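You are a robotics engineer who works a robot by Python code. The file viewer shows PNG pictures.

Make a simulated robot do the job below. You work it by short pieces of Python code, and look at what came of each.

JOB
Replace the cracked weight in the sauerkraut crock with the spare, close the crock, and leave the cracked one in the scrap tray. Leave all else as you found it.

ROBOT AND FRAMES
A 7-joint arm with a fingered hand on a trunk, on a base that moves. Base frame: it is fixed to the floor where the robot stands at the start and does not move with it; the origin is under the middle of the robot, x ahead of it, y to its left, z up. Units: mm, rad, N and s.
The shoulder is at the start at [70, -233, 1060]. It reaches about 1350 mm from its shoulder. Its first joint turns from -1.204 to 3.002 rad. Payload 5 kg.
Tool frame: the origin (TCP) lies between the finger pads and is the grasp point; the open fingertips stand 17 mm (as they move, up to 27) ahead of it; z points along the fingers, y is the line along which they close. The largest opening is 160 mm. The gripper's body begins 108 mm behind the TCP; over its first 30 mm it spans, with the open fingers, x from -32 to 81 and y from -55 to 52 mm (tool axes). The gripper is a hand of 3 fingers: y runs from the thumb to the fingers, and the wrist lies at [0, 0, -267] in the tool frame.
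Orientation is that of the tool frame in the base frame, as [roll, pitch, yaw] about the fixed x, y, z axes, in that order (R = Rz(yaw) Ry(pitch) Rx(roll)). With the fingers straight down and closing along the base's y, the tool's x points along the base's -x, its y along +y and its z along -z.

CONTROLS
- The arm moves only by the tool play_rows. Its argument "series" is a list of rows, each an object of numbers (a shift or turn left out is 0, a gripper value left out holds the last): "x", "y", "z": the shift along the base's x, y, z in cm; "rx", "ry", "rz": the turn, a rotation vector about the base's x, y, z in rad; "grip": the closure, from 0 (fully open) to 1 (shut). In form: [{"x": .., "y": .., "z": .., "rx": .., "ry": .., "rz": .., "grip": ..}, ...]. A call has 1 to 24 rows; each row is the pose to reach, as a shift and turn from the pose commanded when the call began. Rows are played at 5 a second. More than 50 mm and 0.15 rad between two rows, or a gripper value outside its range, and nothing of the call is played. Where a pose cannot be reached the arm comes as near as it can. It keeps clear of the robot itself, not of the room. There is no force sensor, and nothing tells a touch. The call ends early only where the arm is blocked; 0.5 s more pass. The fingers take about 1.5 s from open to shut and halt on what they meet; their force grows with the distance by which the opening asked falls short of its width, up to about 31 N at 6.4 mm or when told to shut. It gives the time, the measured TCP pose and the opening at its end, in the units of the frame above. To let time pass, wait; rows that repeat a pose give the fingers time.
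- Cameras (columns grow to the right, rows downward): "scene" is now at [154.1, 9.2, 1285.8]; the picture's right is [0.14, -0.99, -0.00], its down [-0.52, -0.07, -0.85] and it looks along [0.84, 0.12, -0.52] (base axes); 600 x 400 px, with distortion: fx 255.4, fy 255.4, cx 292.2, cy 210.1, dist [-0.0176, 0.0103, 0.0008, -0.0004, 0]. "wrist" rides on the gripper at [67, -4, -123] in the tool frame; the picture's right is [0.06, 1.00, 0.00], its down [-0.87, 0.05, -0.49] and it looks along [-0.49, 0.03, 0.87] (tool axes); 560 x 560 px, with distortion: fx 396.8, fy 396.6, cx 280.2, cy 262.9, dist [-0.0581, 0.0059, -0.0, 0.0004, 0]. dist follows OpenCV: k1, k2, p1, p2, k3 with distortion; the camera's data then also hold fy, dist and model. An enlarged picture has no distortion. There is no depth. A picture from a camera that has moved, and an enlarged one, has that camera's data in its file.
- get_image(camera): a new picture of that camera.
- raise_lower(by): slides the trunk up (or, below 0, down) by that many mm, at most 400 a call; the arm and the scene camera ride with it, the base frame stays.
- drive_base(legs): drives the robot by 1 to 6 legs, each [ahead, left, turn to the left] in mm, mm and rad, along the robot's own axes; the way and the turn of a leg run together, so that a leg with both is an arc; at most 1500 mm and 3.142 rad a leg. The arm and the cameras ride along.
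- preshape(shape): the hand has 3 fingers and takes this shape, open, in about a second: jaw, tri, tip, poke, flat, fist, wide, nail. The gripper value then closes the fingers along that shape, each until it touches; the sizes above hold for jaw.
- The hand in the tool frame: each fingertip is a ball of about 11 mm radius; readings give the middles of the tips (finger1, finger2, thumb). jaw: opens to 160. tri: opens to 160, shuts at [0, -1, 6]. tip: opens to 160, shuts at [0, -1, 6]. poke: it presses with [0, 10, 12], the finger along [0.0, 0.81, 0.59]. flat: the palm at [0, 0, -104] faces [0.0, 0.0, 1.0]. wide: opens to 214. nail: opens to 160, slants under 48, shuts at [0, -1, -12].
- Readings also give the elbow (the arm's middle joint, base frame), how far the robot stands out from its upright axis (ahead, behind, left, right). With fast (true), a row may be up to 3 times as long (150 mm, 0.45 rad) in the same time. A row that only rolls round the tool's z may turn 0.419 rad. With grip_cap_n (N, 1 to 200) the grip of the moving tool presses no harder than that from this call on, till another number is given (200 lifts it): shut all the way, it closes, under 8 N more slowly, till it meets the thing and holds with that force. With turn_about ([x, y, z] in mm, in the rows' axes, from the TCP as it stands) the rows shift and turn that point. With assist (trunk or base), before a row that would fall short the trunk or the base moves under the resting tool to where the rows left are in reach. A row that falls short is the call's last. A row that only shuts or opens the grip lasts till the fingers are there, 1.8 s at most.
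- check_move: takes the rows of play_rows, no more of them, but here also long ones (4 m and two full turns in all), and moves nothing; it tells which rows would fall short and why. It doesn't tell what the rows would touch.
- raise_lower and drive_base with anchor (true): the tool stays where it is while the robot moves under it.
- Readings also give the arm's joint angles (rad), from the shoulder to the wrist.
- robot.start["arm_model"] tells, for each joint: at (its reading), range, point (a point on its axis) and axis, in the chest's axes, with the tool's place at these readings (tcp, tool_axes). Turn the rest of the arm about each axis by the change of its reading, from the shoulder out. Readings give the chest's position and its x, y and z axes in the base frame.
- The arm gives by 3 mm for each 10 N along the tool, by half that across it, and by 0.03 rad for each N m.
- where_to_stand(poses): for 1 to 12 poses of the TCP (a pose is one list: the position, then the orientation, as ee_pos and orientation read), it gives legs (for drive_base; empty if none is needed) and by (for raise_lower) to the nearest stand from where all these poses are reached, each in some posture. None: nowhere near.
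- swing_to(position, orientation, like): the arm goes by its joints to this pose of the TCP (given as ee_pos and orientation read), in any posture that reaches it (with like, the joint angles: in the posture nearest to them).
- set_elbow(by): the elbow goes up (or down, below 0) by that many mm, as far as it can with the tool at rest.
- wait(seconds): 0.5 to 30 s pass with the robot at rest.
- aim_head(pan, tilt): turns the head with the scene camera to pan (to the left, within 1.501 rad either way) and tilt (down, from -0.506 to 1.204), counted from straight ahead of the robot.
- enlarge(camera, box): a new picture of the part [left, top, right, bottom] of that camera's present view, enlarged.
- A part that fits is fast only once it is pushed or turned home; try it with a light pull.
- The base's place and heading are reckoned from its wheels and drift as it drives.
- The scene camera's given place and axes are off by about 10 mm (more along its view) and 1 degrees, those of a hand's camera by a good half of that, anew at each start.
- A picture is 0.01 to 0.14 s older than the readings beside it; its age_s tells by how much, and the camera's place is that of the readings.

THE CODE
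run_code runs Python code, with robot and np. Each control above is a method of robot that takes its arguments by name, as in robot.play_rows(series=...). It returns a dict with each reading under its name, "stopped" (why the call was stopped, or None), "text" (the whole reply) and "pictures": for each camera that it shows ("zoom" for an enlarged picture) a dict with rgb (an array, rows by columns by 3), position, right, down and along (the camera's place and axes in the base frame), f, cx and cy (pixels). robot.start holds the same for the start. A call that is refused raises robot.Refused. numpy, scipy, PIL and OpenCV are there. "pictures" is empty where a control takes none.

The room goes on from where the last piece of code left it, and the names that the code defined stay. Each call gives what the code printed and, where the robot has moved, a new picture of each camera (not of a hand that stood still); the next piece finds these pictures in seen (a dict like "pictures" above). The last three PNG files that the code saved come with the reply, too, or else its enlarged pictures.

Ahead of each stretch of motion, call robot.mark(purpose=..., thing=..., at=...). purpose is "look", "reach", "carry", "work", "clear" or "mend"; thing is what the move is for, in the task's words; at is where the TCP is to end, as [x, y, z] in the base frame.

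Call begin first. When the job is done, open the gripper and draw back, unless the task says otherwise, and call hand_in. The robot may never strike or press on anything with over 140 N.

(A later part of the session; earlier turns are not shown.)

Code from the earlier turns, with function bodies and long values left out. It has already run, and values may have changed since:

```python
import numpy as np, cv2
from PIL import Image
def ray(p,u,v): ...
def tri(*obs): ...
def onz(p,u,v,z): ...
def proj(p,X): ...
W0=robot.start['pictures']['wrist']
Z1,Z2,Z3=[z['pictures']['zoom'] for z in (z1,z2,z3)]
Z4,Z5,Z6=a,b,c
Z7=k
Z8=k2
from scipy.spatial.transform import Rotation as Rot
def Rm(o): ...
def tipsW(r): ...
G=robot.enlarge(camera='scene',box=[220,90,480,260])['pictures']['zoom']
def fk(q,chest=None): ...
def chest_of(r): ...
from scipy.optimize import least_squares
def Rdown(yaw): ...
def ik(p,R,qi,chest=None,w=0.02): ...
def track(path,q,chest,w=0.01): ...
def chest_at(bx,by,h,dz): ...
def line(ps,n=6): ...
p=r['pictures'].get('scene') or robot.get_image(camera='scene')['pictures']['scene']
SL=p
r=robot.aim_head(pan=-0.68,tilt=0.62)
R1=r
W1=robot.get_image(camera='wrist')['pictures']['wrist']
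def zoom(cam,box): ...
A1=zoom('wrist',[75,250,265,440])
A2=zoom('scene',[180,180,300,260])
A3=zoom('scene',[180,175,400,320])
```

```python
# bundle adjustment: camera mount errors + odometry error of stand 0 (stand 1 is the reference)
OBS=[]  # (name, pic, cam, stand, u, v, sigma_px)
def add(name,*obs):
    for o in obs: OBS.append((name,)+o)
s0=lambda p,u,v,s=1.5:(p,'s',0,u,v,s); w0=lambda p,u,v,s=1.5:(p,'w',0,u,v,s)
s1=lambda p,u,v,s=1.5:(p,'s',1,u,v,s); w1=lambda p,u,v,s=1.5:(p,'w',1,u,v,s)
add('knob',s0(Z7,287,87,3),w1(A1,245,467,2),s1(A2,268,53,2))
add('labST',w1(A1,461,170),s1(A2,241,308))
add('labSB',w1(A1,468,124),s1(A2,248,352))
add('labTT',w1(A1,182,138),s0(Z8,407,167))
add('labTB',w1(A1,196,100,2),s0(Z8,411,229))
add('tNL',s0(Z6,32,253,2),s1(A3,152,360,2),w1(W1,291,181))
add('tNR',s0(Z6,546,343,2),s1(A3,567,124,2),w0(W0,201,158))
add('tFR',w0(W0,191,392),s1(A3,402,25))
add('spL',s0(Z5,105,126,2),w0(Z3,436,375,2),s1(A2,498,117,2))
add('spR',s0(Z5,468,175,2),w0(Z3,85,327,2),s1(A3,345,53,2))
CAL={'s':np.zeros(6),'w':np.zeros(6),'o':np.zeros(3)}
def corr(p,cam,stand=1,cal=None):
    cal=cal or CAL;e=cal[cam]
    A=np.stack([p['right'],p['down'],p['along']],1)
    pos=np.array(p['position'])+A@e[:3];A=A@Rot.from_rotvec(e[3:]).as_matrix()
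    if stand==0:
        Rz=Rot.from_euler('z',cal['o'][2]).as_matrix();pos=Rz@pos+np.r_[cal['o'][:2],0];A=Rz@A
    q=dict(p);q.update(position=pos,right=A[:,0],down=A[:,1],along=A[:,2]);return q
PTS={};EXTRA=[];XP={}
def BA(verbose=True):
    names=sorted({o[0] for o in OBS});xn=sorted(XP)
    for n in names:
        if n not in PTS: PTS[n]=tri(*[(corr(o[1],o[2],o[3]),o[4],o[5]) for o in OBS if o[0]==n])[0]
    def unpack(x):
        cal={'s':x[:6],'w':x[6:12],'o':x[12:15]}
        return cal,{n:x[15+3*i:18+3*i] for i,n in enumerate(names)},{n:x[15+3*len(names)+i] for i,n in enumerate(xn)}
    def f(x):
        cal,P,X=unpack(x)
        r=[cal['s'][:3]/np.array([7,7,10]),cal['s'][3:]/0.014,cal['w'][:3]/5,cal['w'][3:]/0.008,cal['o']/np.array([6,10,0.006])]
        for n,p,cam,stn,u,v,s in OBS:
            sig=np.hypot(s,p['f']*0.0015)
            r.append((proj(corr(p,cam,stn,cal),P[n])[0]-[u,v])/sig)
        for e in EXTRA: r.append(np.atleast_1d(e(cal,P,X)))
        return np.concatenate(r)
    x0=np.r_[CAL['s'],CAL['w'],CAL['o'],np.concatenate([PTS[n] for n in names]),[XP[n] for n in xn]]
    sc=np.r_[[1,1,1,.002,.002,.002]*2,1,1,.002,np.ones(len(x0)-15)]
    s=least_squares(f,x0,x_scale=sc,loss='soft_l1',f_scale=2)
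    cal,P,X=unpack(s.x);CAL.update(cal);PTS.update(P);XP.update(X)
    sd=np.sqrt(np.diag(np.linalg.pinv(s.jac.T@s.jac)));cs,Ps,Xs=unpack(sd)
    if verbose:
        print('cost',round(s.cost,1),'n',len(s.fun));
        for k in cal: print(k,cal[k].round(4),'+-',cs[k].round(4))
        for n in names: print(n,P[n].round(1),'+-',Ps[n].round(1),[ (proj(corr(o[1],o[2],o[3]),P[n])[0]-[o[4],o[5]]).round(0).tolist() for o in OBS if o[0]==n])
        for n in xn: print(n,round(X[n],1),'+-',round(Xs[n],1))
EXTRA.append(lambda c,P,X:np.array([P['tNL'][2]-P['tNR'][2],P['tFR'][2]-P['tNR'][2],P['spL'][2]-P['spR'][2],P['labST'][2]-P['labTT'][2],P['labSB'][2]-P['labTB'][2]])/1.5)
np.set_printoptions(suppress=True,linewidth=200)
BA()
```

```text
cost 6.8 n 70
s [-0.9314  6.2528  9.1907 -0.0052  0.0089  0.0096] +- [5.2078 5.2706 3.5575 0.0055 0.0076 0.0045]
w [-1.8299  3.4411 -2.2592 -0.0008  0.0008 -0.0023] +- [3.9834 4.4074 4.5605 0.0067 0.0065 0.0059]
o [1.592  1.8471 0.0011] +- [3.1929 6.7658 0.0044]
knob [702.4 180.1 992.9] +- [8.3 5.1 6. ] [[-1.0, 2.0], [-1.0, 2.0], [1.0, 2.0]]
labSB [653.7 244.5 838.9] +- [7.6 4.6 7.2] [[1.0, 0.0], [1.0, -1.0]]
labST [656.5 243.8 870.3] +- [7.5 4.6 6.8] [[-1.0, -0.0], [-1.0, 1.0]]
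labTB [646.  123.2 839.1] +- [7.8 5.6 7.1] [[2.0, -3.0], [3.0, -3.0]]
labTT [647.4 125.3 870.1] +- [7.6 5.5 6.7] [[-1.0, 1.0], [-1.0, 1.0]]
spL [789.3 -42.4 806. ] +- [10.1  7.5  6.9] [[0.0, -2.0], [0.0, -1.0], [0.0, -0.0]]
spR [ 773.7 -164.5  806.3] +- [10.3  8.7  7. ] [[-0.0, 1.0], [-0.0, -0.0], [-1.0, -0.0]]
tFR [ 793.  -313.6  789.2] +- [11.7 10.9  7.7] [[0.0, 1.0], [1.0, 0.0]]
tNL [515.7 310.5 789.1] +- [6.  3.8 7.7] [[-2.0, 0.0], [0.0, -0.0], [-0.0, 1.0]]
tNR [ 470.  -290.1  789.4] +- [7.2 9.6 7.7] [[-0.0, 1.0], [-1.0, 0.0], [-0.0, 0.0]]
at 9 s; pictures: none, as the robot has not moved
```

```python
from scipy.interpolate import PchipInterpolator
CMD={'p':np.array(R1['ee_pos'],float),'R':Rm(R1['orientation']),'g':0.0}
def g_of(w): return float(np.clip(1-w/160.,0,1))
def plan(wps,vmax=40,rmax=0.12,nmin=2,blend=30):
    """wps: list of (pos, R or None, grip or None); corner-blended polyline with eased timing"""
    P=[CMD['p']];Rs=[CMD['R']];G=[CMD['g']]
    for p,R,g in wps:
        P.append(np.array(p,float));Rs.append(Rs[-1] if R is None else R);G.append(G[-1] if g is None else g)
    rv=[Rot.from_matrix(R@CMD['R'].T).as_rotvec() for R in Rs]
    V=np.c_[np.array(P)-CMD['p'],np.array(rv),G]
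    L=np.array([max(np.linalg.norm(V[i+1,:3]-V[i,:3]),np.linalg.norm(V[i+1,3:6]-V[i,3:6])*vmax/rmax,1e-3) for i in range(len(V)-1)])
    s=np.r_[0,np.cumsum(L)];tot=s[-1]
    def at(x):
        h=min(blend,x,tot-x);xs=np.linspace(x-h,x+h,21)
        return np.array([np.interp(xs,s,V[:,k]).mean() for k in range(7)])
    n=max(nmin,int(np.ceil(tot/vmax))+2)
    v=np.minimum(1,np.minimum(np.arange(n)+0.6,n-np.arange(n)-0.4)/2.0);x=np.cumsum(v)/v.sum()*tot
    rows=[]
    for xi in x:
        a=at(min(xi,tot));rows.append(dict(x=a[0]/10,y=a[1]/10,z=a[2]/10,rx=a[3],ry=a[4],rz=a[5],grip=float(np.clip(a[6],0,1))))
    return [{k:round(float(v),4) for k,v in r.items()} for r in rows],(P[-1],Rs[-1],G[-1])
LAST={}
def show(r):
    print('stopped',r['stopped'],'t',r['time_s'],'pos',r['ee_pos'],'ori',r['orientation'],'w',r['width'],'\n tips',r['fingertips'],'q',r['joint angles'],'elbow',r['elbow'],'base',r['robot x, y, heading'])
def go(wps,check=True,kw={},**k):
    rows,end=plan(wps,**k)
    assert len(rows)<=24,len(rows)
    if check:
        c=robot.check_move(series=rows)
        if 'every row is in reach' not in c['text']: print(c['text']);raise Exception('not in reach')
    r=robot.play_rows(series=rows,**kw)
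    CMD.update(p=end[0],R=end[1],g=end[2]);LAST['r']=r;show(r)
    if r['stopped']: print(r['text']);raise Exception('stopped')
    return r
def pics(): return robot.get_image(camera='scene')['pictures']['scene'],robot.get_image(camera='wrist')['pictures']['wrist']
robot.mark(purpose='reach',thing='crock lid',at=[700,180,1065])
R2=go([([700,180,1065],Rdown(0),g_of(76))])
S2,W2=pics()
B1=zoom('wrist',[130,110,430,410])
B2=zoom('scene',[180,140,300,220])
```

```text
stopped None t 11.5 pos [699.4, 179.8, 1063.7] ori [3.138, -0.006, 3.137] w 74.6 
 tips [[15.2, 46.1, 5.9], [-14.8, 47.0, 6.2], [0.0, -48.9, 4.5]] q [-0.569, 2.468, 0.668, 1.923, -1.168, 0.625, 1.03] elbow [339.7, -54.5, 1526.3] base [-1.6, 511.7, -0.003]
at 11 s; pictures: scene, wrist, 034_zoom.png, 035_zoom.png
```

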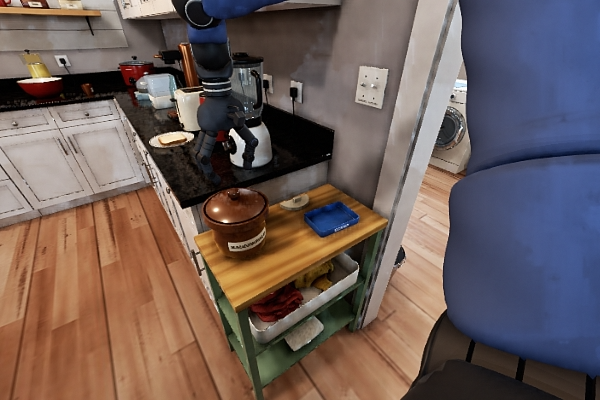

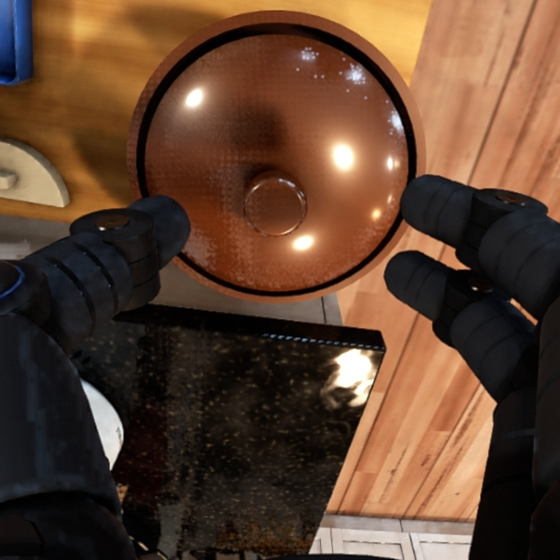

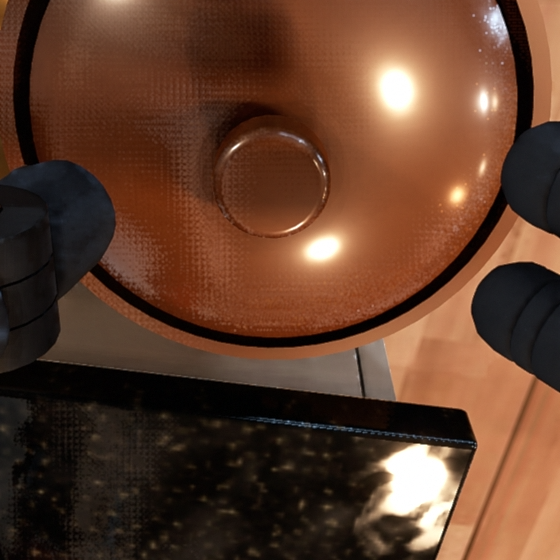

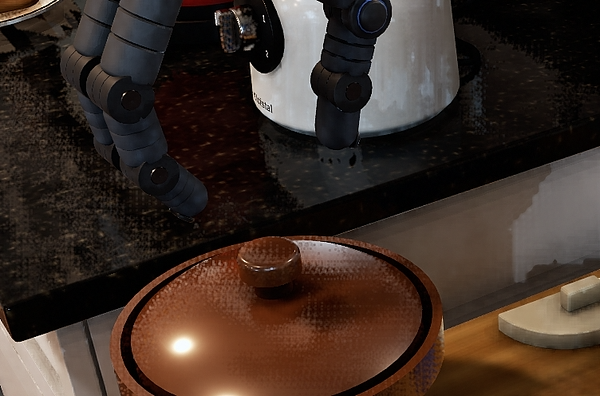

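```python
B3=zoom('wrist',[115,0,435,320])
B4=zoom('wrist',[370,160,510,300])
B5=zoom('wrist',[100,165,220,285])
B6=zoom('wrist',[0,0,230,230])
def sv(p,name,gam=0.7,sc=2,pts=None,curves=None):
    im=np.clip((p['rgb']/255.)**gam*255,0,255).astype(np.uint8)
    im=cv2.resize(im,None,fx=sc,fy=sc,interpolation=cv2.INTER_CUBIC)
    if pts is not None:
        for q in proj(p,pts):
            if abs(q).max()<5000: cv2.circle(im,(int((q[0]+.5)*sc),int((q[1]+.5)*sc)),3,(255,0,0),-1)
    for c in curves or []:
        for q in proj(p,c):
            if abs(q).max()<5000: cv2.circle(im,(int((q[0]+.5)*sc),int((q[1]+.5)*sc)),1,(0,255,0),-1)
    Image.fromarray(im).save(name)
sv(corr(B3,'w'),'a.png',pts=[PTS['knob']])
sv(corr(B4,'w'),'b.png',0.5,1,pts=tipsW(R2))
sv(corr(B5,'w'),'c.png',0.5,1,pts=tipsW(R2))
```

```text
at 11 s; pictures: a.png, b.png, c.png
```

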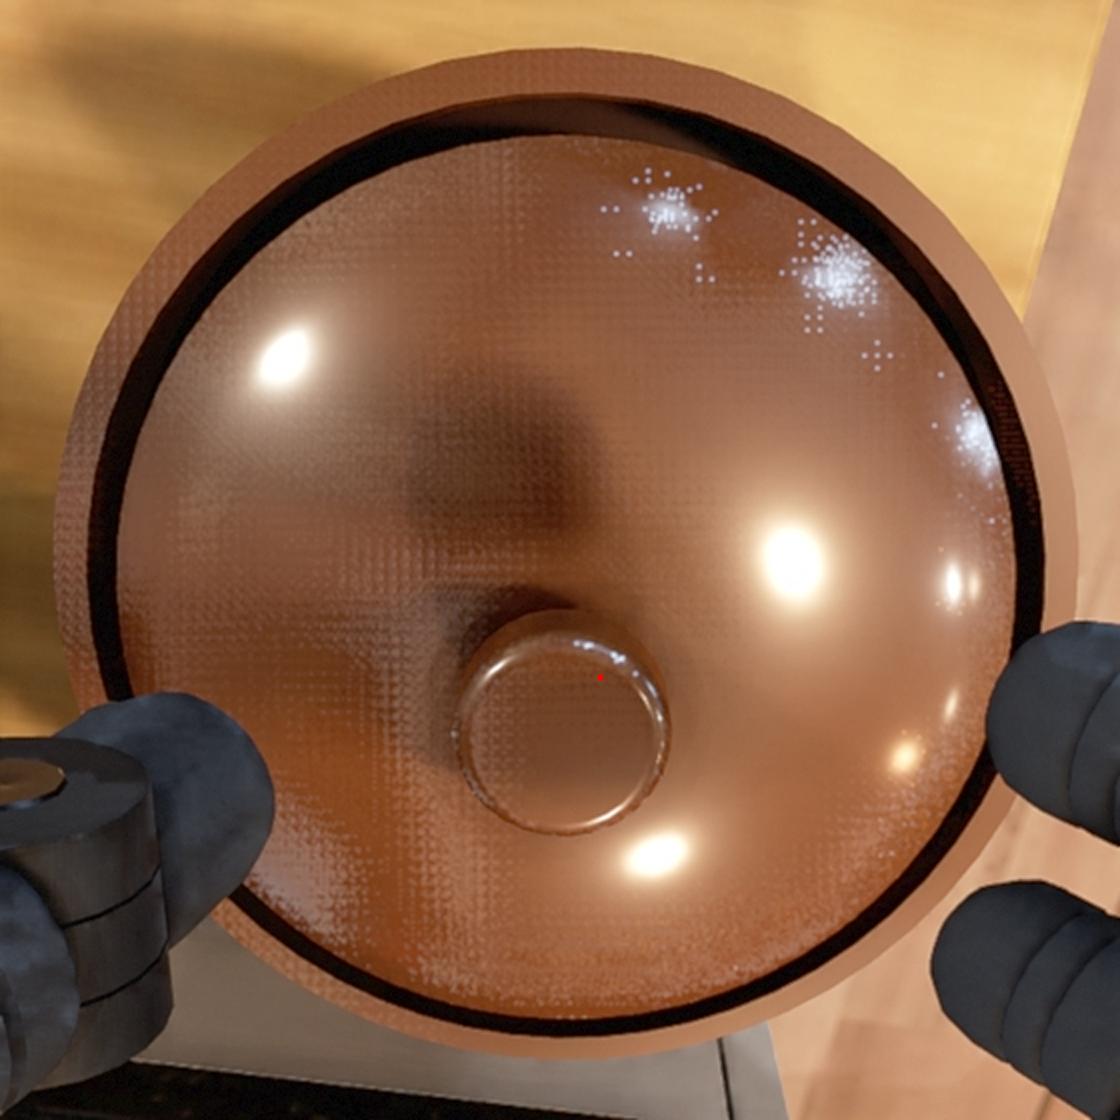

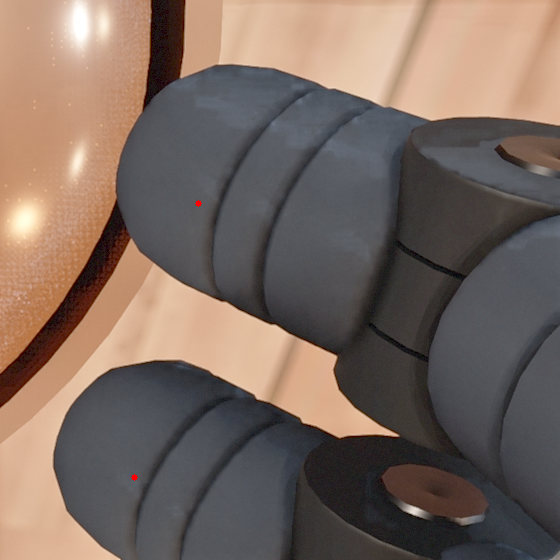

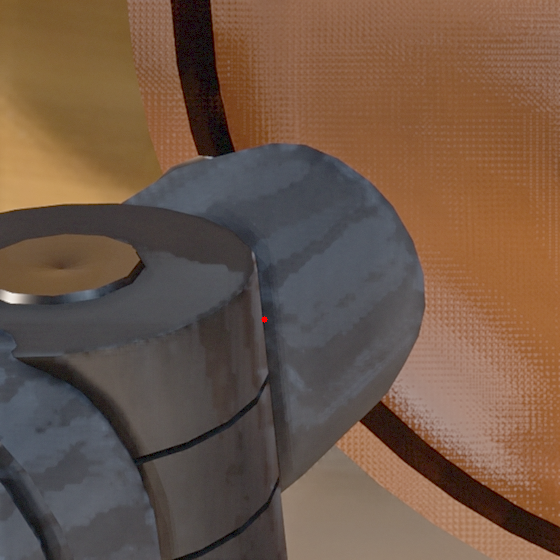

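```python
add('knob',w1(B3,281,369,2))
def known(p,cam,X,u,v,smm):
    def e(c,P,XX):
        o,d=ray(corr(p,cam,1,c),u,v);w=X-o;w=w-d*(w@d);return w/smm
    EXTRA.append(e)
tw=tipsW(R2)
known(B4,'w',tw[0],232,178,1.5);known(B4,'w',tw[1],157,463,1.5);known(B5,'w',tw[2],283,287,1.5)
def onzr(p,u,v,z):
    o,d=ray(p,u,v);return o+d*(z-o[2])/d[2]
def circ(p,cam,stn,uv,cn,zn,rn,s=1.0):
    def e(c,P,X):
        q=corr(p,cam,stn,c)
        return np.array([(np.hypot(*(onzr(q,u,v,X[zn])[:2]-[X[cn+'x'],X[cn+'y']]))-X[rn])/s for u,v in uv])
    EXTRA.append(e)
XP.update(cx=703.,cy=178.,zr=945.,ro=100.,ri=93.)
h=lambda L:[(u/2-.25,v/2-.25) for u,v in L]
circ(B3,'w',1,h([(53,550),(565,47),(1078,540),(570,1058)]),'c','zr','ro',0.7)
circ(B3,'w',1,h([(87,570),(560,93),(1045,570),(560,1035)]),'c','zr','ri',0.7)
circ(A1,'w',1,[(33,335),(245,179),(519,372),(310,527)],'c','zr','ro')
circ(A1,'w',1,[(47,335),(245,193),(503,375),(305,517)],'c','zr','ri')
circ(Z7,'s',0,[(46,225),(542,200),(265,340)],'c','zr','ro',1.5)
circ(Z7,'s',0,[(61,222),(527,200),(265,330)],'c','zr','ri',1.5)
circ(A2,'s',1,[(120,150),(442,112),(255,228)],'c','zr','ro',1.5)
circ(A2,'s',1,[(130,150),(432,112),(255,219)],'c','zr','ri',1.5)
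add('spL',w1(W2,66,207,1))
BA()
q=corr(B3,'w')
for z in (XP['zr']-5,XP['zr'],XP['zr']+5):
    L=np.array([onzr(q,u,v,z) for u,v in h([(116,560),(560,135),(1016,570),(560,1018)])]);print(z,L.round(1),np.linalg.norm(L[0]-L[2]),np.linalg.norm(L[1]-L[3]))
L=np.array([onzr(q,u,v,PTS['knob'][2]-4) for u,v in h([(451,730),(672,730)])]);print('knob d',np.linalg.norm(L[0]-L[1]),L.mean(0))
def circle(c,r,z,n=90): return np.array([[c[0]+r*np.cos(a),c[1]+r*np.sin(a),z] for a in np.linspace(0,2*np.pi,n)])
kn=PTS['knob'];cc=[XP['cx'],XP['cy']]
sv(corr(Z7,'s',0),'a.png',curves=[circle(kn,18,kn[2]-3),circle(kn,18,kn[2]-15),circle(kn,11,kn[2]-30),circle(cc,XP['ro'],XP['zr']),circle(cc,XP['ro'],XP['zr']-30)])
sv(corr(A2,'s',1),'b.png',curves=[circle(kn,18,kn[2]-3),circle(kn,18,kn[2]-15),circle(kn,11,kn[2]-30),circle(cc,XP['ro'],XP['zr']),circle(cc,XP['ro'],XP['zr']-30)])
```

```text
cost 19.2 n 111
s [1.9549 6.8663 8.5134 0.0002 0.004  0.011 ] +- [4.3796 3.5722 2.5276 0.0042 0.0053 0.0029]
w [-2.2646  4.0004 -0.8238 -0.0104 -0.0088 -0.0049] +- [1.076  0.9624 2.3408 0.0024 0.0026 0.0024]
o [  1.1682 -11.9982   0.0029] +- [1.4    3.2711 0.0042]
knob [718.1 172.8 987.1] +- [1.6 1.1 2.8] [[-1.0, 3.0], [-1.0, 3.0], [2.0, 2.0], [0.0, 0.0]]
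labSB [666.7 238.9 830.5] +- [3.  1.6 4.1] [[2.0, 0.0], [3.0, -1.0]]
labST [669.7 238.3 862.3] +- [2.7 1.4 3.7] [[0.0, 0.0], [0.0, 0.0]]
labTB [658.9 113.8 830.9] +- [3.  1.6 3.9] [[3.0, -3.0], [3.0, -3.0]]
labTT [660.5 116.  862.3] +- [2.5 1.5 3.4] [[-0.0, 1.0], [-1.0, 1.0]]
spL [807.9 -53.8 795.8] +- [2.3 1.8 3.2] [[-3.0, -1.0], [1.0, -2.0], [0.0, 1.0], [-1.0, 1.0]]
spR [ 792.7 -180.   796.3] +- [3.2 2.1 3.4] [[-1.0, -1.0], [-1.0, -1.0], [-1.0, -0.0]]
tFR [ 815.7 -334.8  777.8] +- [4.8 3.3 4.2] [[0.0, 0.0], [1.0, 0.0]]
tNL [526.1 306.4 777.8] +- [2.5 1.7 4.1] [[-1.0, 0.0], [1.0, -0.0], [-0.0, 1.0]]
tNR [ 479.5 -309.3  778. ] +- [2.9 2.8 4.1] [[-1.0, 2.0], [1.0, 1.0], [-0.0, 1.0]]
cx 718.6 +- 1.3
cy 172.5 +- 1.0
ri 90.9 +- 0.4
ro 97.2 +- 0.4
zr 938.2 +- 2.5
933.2384242759553 [[708.9  85.7 933.2]
 [633.7 166.6 933.2]
 [699.9 257.5 933.2]
 [808.1 176.1 933.2]] 171.9922503847058 174.6867655166679
938.2384242759553 [[707.5  87.4 938.2]
 [633.8 166.7 938.2]
 [698.7 255.8 938.2]
 [804.8 176.  938.2]] 168.6372223887376 171.27917600305534
943.2384242759553 [[706.   89.1 943.2]
 [633.8 166.8 943.2]
 [697.4 254.1 943.2]
 [801.5 176.  943.2]] 165.28219439276936 167.8715864894428
knob d 36.235085277110024 [718.26792934 172.42858243 983.0652886 ]
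at 11 s; pictures: a.png, b.png
```

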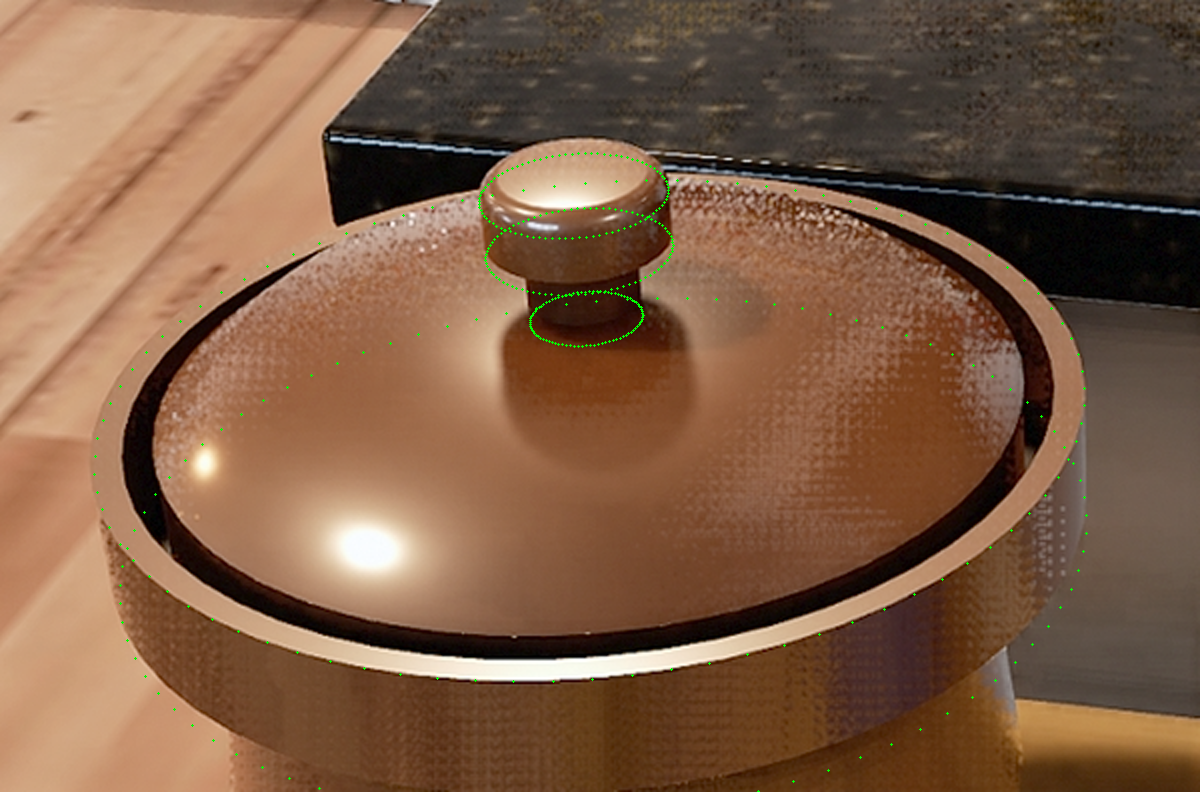

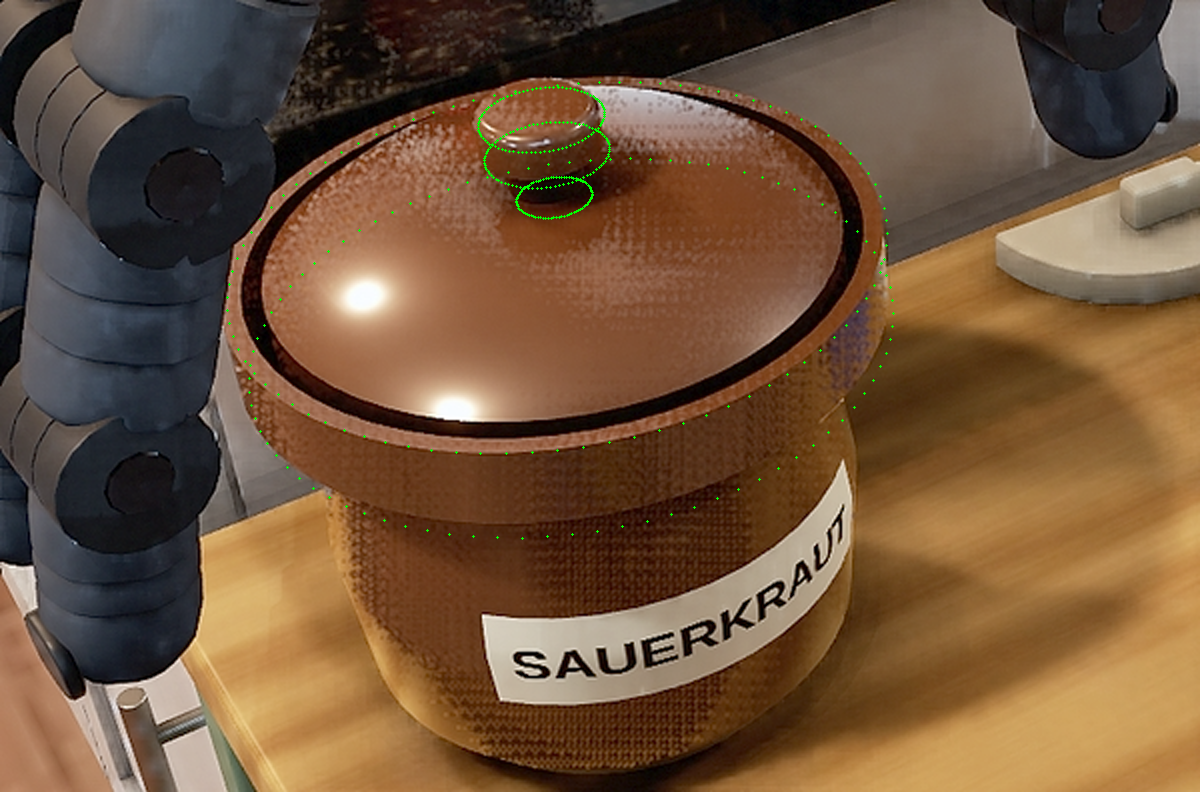

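```python
add('ctrT',w1(B1,476,444,2),s1(B2,5,313,3),s0(G,33,221,2))
BA(False);print(PTS['ctrT'])
def ortho(p,z,x0,x1,y0,y1,sc=1.6):
    xs=np.arange(x1,x0,-1/sc);ys=np.arange(y1,y0,-1/sc)
    Y,X=np.meshgrid(ys,xs);P=np.c_[X.ravel(),Y.ravel(),np.full(X.size,z)]-p['position']
    a,b,c=P@p['right'],P@p['down'],P@p['along'];a/=c;b/=c
    if p.get('dist') is not None:
        k=p['dist'];r2=a*a+b*b;f=1+k[0]*r2+k[1]*r2*r2;a,b=a*f+2*k[2]*a*b+k[3]*(r2+2*a*a),b*f+k[2]*(r2+2*b*b)+2*k[3]*a*b
    u=(a*p['f']+p['cx']).reshape(X.shape).astype(np.float32);v=(b*p.get('fy',p['f'])+p['cy']).reshape(X.shape).astype(np.float32)
    im=cv2.remap(np.clip((p['rgb']/255.)**0.75*255,0,255).astype(np.uint8),u,v,cv2.INTER_CUBIC)
    f=lambda x,y:(int(round((y1-y)*sc)),int(round((x1-x)*sc)))
    step=50 if sc<3 else 20
    for x in range(int(np.ceil(x0/step))*step,int(x1),step):
        cv2.putText(im,str(x),f(x,y1),0,0.4,(0,255,255),1)
        for y in range(int(np.ceil(y0/step))*step,int(y1),step): cv2.circle(im,f(x,y),1,(0,255,255),-1)
    for y in range(int(np.ceil(y0/step))*step,int(y1),step): cv2.putText(im,str(y),f(x0+3,y),0,0.4,(0,255,255),1)
    return im,f
zt=778
im,f=ortho(corr(Z6,'s',0),zt+30,450,900,-350,330);cv2.circle(im,f(718,172),int(97*1.6),(255,0,0),1);cv2.circle(im,f(585,38),int(85*1.6),(0,255,0),1);Image.fromarray(im).save('a.png')
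im,f=ortho(corr(A3,'s',1),zt+30,450,900,-350,330);cv2.circle(im,f(718,172),int(97*1.6),(255,0,0),1);cv2.circle(im,f(585,38),int(85*1.6),(0,255,0),1);Image.fromarray(im).save('b.png')
im,f=ortho(corr(W2,'w',1),PTS['ctrT'][2],800,1250,-200,350);cv2.circle(im,f(975,170),int(85*1.6),(0,255,0),1);Image.fromarray(im).save('c.png')
```

```text
[883.70162051 285.08381177 908.09439426]
at 11 s; pictures: a.png, b.png, c.png
```

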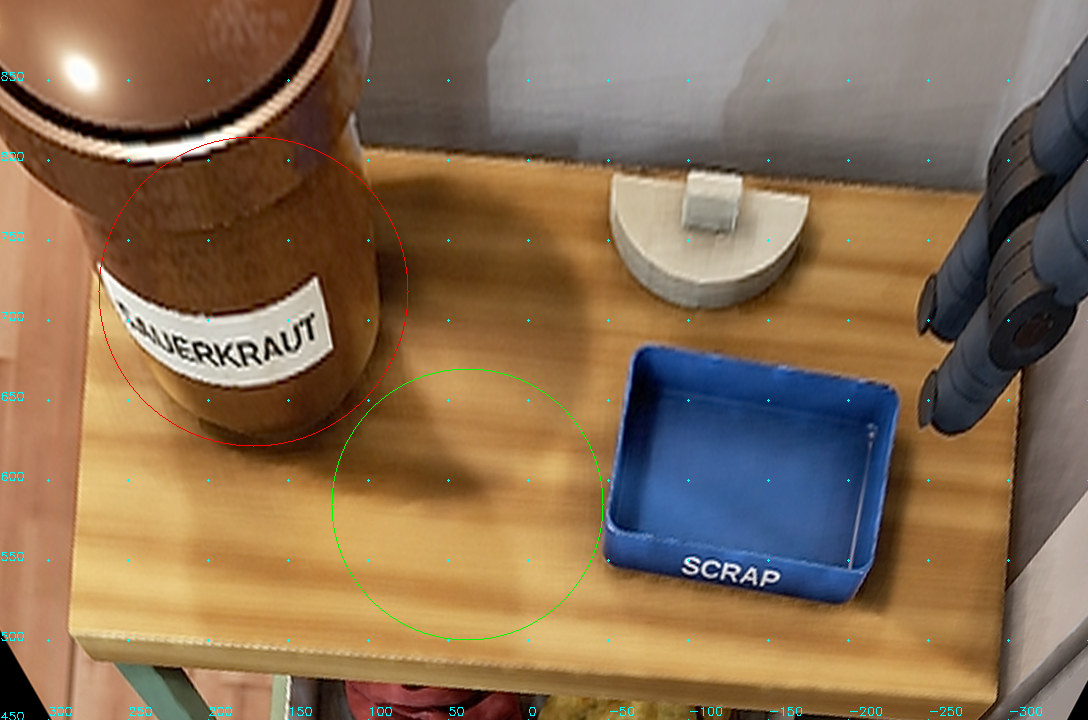

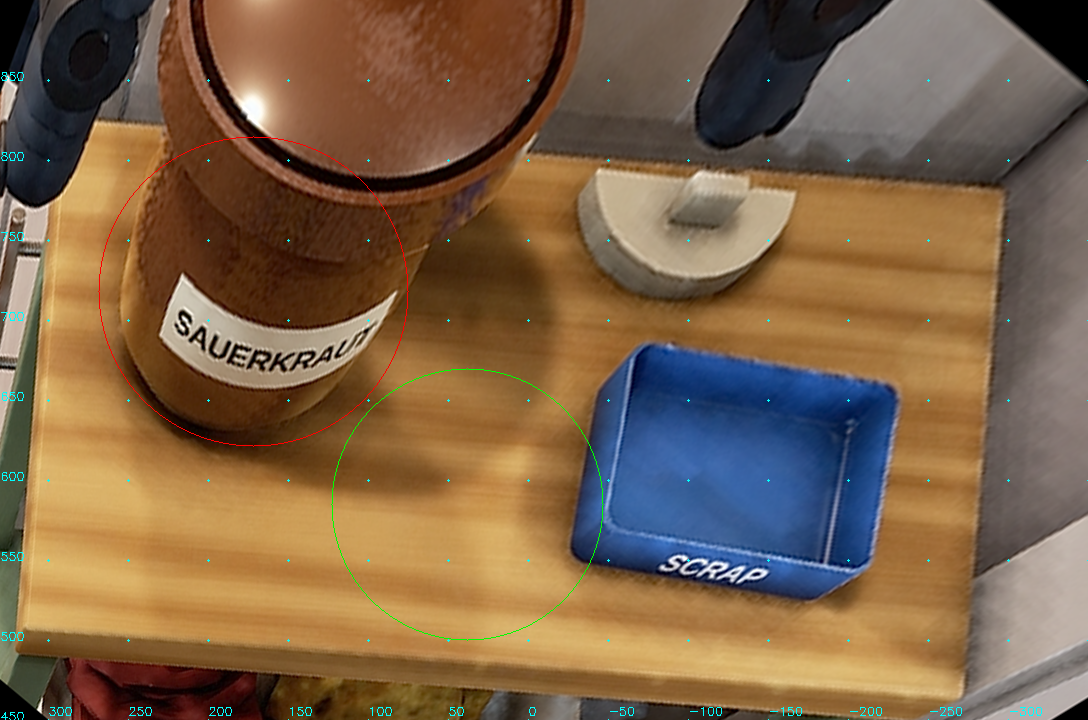

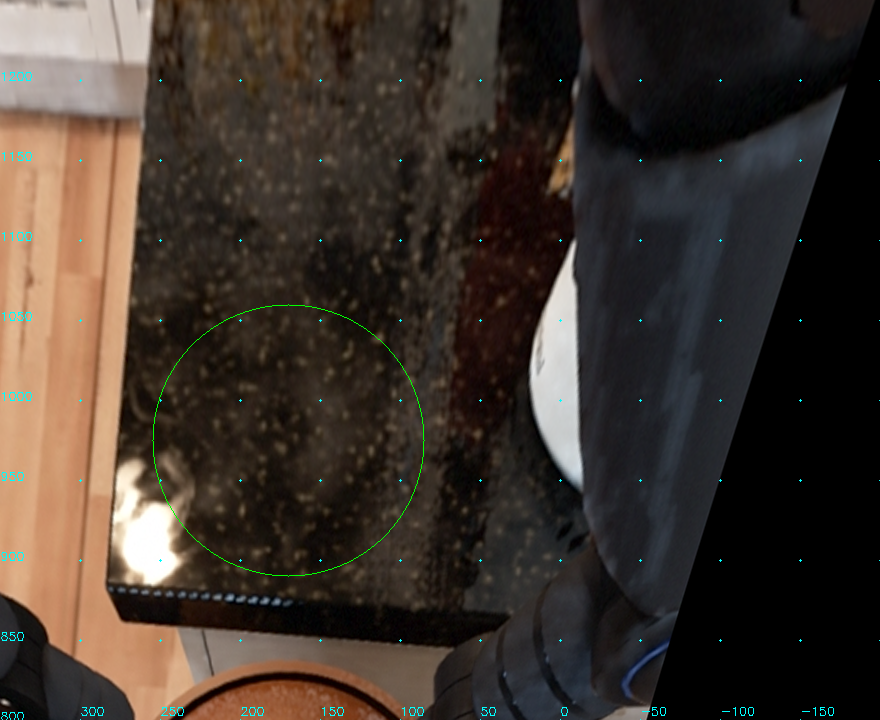

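```python
robot.mark(purpose='reach',thing='crock lid',at=[718,171,982])
r=go([([718.6,171.5,1025],None,g_of(66)),([718.6,171.5,982.5],None,g_of(58))],vmax=25)
r=robot.play_rows(series=[{'grip':1.0}]);CMD['g']=1.0;show(r);R3=r
S3,W3=pics()
C1=zoom('scene',[195,160,275,215]);C2=zoom('wrist',[160,120,400,360])
```

```text
stopped None t 13.9 pos [716.3, 170.0, 982.7] ori [3.14, 0.001, 3.138] w 57.3 
 tips [[15.0, 39.7, 6.8], [-15.6, 39.9, 6.4], [0.5, -41.9, 4.8]] q [-0.703, 2.433, 0.688, 1.927, -1.133, 0.492, 1.042] elbow [375.1, -73.2, 1480.6] base [-1.6, 511.7, -0.003]
stopped None t 16.4 pos [716.2, 172.0, 982.4] ori [3.141, 0.001, 3.14] w 25.5 
 tips [[15.1, 19.5, 6.1], [-15.9, 22.1, 6.8], [0.0, -26.3, 4.2]] q [-0.702, 2.435, 0.689, 1.93, -1.133, 0.492, 1.045] elbow [375.1, -73.2, 1480.6] base [-1.6, 511.7, -0.003]
at 16 s; pictures: scene, wrist, 046_zoom.png, 047_zoom.png
```

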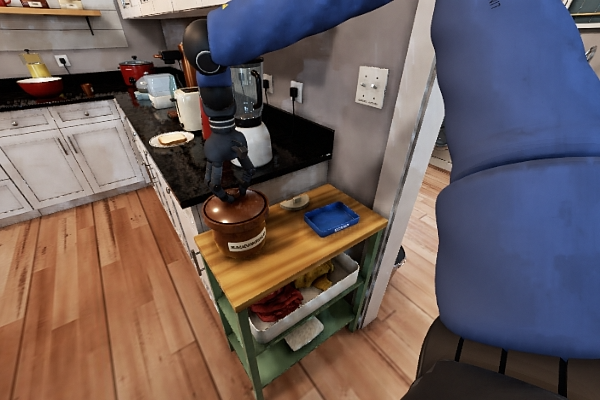

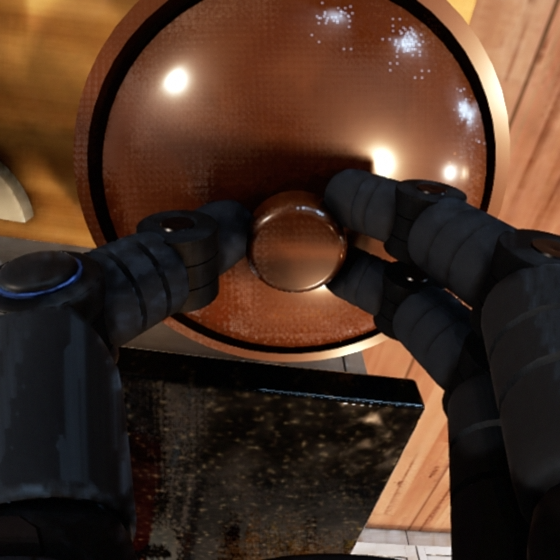

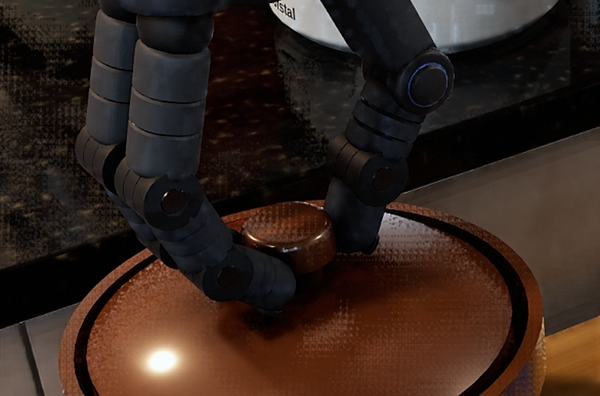

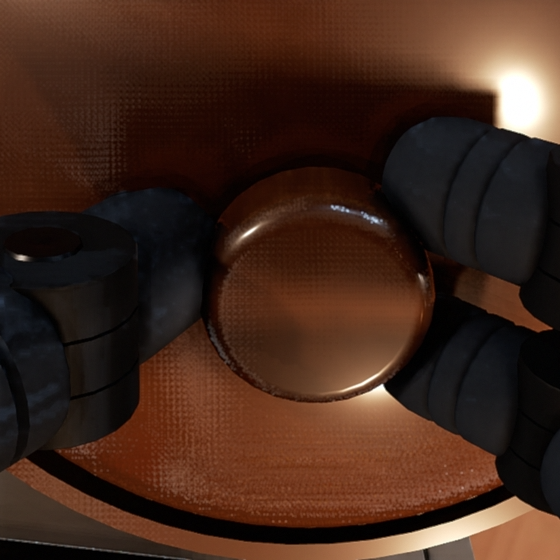

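```python
add('knob',w1(C2,320,309,3))
LIDSEAT=np.array(R3['ee_pos']);LIDCMD=CMD['p'].copy()
robot.mark(purpose='carry',thing='crock lid',at=[718,171,1052])
R4=go([([718.6,172.5,1052],None,None)],vmax=18)
S4,W4=pics()
D1=zoom('scene',[185,155,290,225])
```

```text
stopped None t 17.9 pos [717.5, 174.3, 1053.7] ori [3.14, 0.001, 3.138] w 25.1 
 tips [[15.1, 19.5, 6.1], [-15.9, 22.1, 6.8], [-0.5, -24.4, 4.2]] q [-0.614, 2.464, 0.691, 1.887, -1.189, 0.6, 1.002] elbow [350.1, -59.2, 1511.9] base [-1.6, 511.7, -0.003]
at 18 s; pictures: scene, wrist, 053_zoom.png
```

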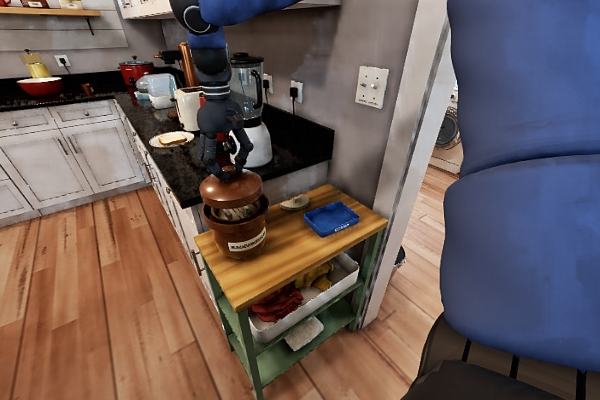

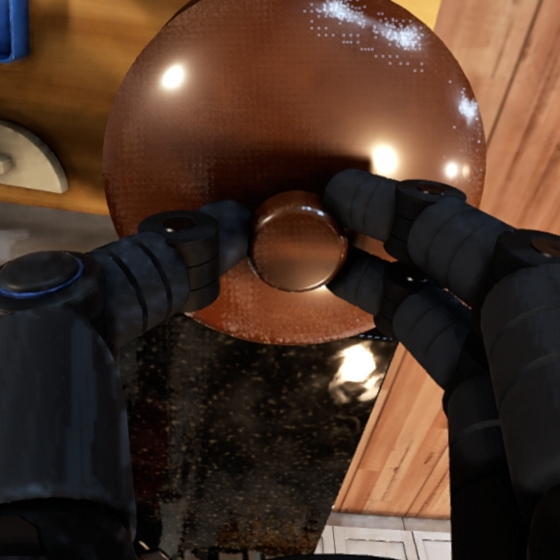

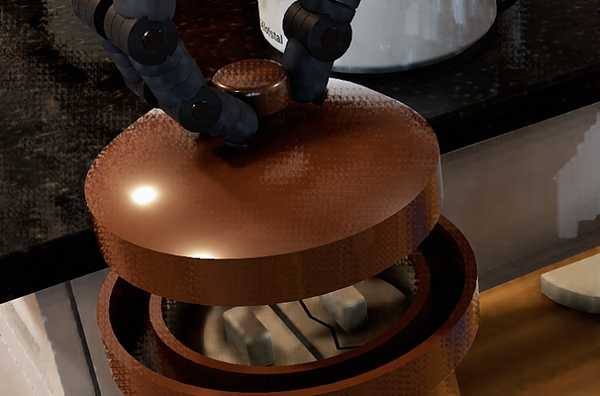

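```python
BA(False);print({k:PTS[k].round(1) for k in('knob','ctrT','tNL','spL','spR')},{k:round(v,1) for k,v in XP.items()})
q=corr(D1,'s')
c=PTS['knob'][:2]+(np.array(R4['ee_pos'])-LIDSEAT)[:2]
def oncyl(p,u,v,c,r,near=True):
    o,d=ray(p,u,v);w=o[:2]-c;a=d[:2]@d[:2];b=w@d[:2];D=b*b-a*(w@w-r*r)
    t=(-b+(-1 if near else 1)*np.sqrt(D))/a;return (o+t*d).round(1)
print('skirt top',oncyl(q,240,259,c,84.5),'bottom',oncyl(q,245,305,c,84.5),oncyl(q,340,290,c,84.5),oncyl(q,160,292,c,84.5))
add('ctrT',w1(W3,423,405,1))
BA(False);print(PTS['ctrT'])
for pp in (W2,W3):
    print(proj(corr(pp,'w'),PTS['ctrT']))
print(robot.check_move(series=plan([([978,165,1052],None,None),([978,165,972],None,None)])[0])['text'])
o=track(line([([718,172,1052],0),([978,165,1040],0),([978,165,972],0)]),np.array(R4['joint angles']),chest_of(R4))
for qq,e,el in o[2::3]: print(qq.round(2),round(e,3),el.round(0))
```

```text
{'knob': array([717.7, 174.2, 987.9]), 'ctrT': array([884.3, 285.8, 908.1]), 'tNL': array([526.3, 307.1, 778.3]), 'spL': array([808.1, -53. , 796. ]), 'spR': array([ 792.7, -179.5,  796.5])} {'cx': np.float64(718.7), 'cy': np.float64(173.0), 'zr': np.float64(938.4), 'ro': np.float64(97.1), 'ri': np.float64(90.9)}
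skirt top [ 651.4  227.1 1011.3] bottom [652.4 228.4 986.1] [635.4 188.8 985.6] [685.4 254.  987.2]
[884.48388822 285.79979358 907.83229296]
[[386.65829933 349.13741175]]
[[423.06727954 405.02546666]]
would fall short: row 6, 7, 8, 9, 10, 11 (row 6: joint 2, 5 at its end (1 is at the shoulder); short by 22.0 mm and 0.0 rad; another posture of the arm reaches the last pose; with assist the robot looks for a place from which the rows are in reach)
fingertips at the last pose, as now bent (base frame): [[961.0, 186.0, 967.0], [991.0, 187.0, 967.0], [976.0, 140.0, 969.0]]
[-0.84  2.57  0.79  1.51 -1.29  0.61  0.78] 0.0 [ 450.   -8. 1464.]
[-1.11  2.57  1.15  1.16 -1.47  0.4   0.55] 0.394 [ 517.   -2. 1363.]
[-1.15  2.57  1.17  1.16 -1.47  0.37  0.55] 0.335 [ 525.   -2. 1344.]
[-1.15  2.57  1.1   1.19 -1.4   0.39  0.58] 0.324 [ 526.   -3. 1341.]
at 18 s; pictures: scene, wrist
```

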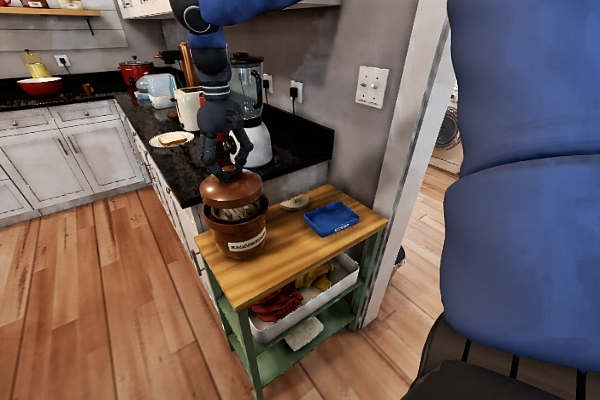

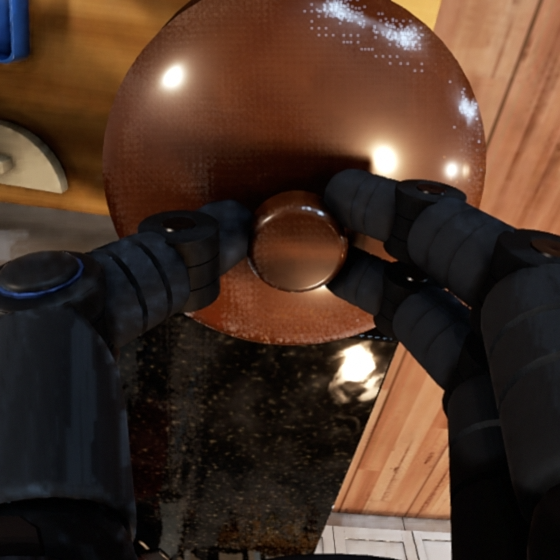

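```python
robot.mark(purpose='carry',thing='crock lid',at=[573,45,845])
R5=go([([600,68,1048],None,None),([573,45,1022],None,None)],vmax=35)
S5,W5=pics()
E1=zoom('scene',[195,180,285,240])
E2=zoom('scene',[200,150,380,270])
```

```text
stopped None t 20.1 pos [571.7, 46.7, 1024.1] ori [3.14, 0.001, 3.138] w 24.9 
 tips [[15.1, 19.5, 6.1], [-15.9, 22.1, 6.8], [-0.5, -24.4, 4.2]] q [-0.291, 2.218, 0.389, 2.152, -1.223, 0.513, 0.897] elbow [201.3, -161.4, 1483.4] base [-1.6, 511.7, -0.003]
at 20 s; pictures: scene, wrist, 061_zoom.png, 062_zoom.png
```

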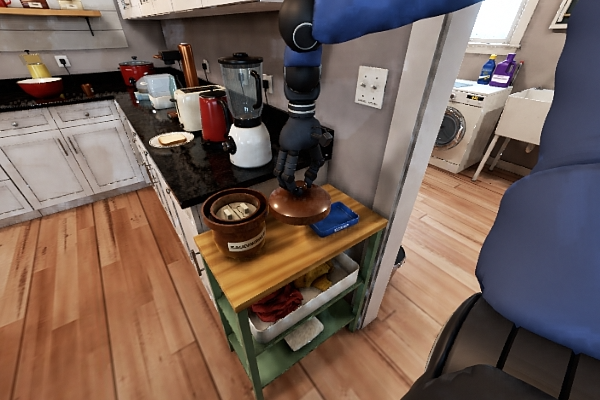

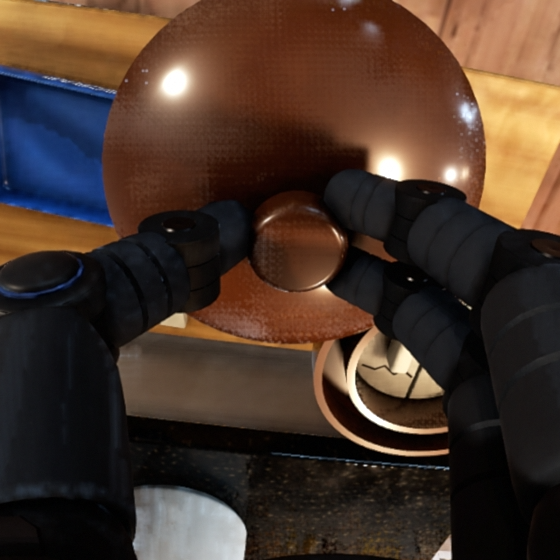

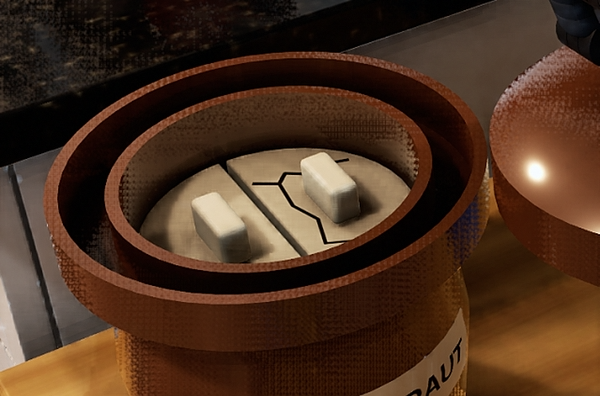

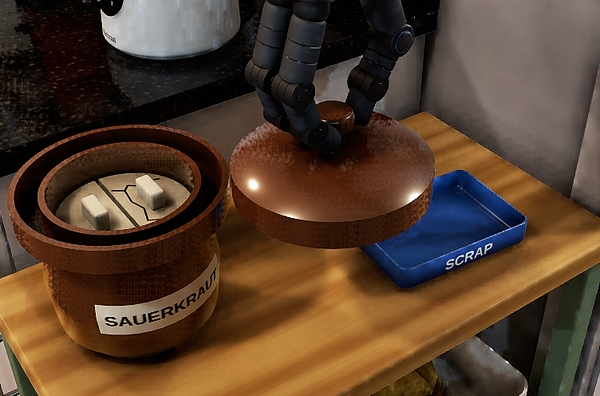

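```python
E3=zoom('wrist',[305,315,455,465])
lc=PTS['knob'][:2]+(np.array(R5['ee_pos'])-LIDSEAT)[:2];cc=np.array([XP['cx'],XP['cy']]);print(lc,np.linalg.norm(lc-cc))
zl=R5['ee_pos'][2]
sv(corr(E2,'s'),'a.png',curves=[circle(lc,85,zl-42.5),circle(lc,85,778),circle(lc,85,808),circle(cc,97,938.4)])
sv(corr(W5,'w'),'b.png',curves=[circle(lc,85,zl-42.5),circle(lc,85,808),circle(cc,97,938.4)])
sv(corr(E3,'w'),'c.png',curves=[circle(cc,97,938.4),circle(cc,72,938.4)])
```

```text
[573.25514056  48.92888119] 191.15913460216302
at 20 s; pictures: a.png, b.png, c.png
```

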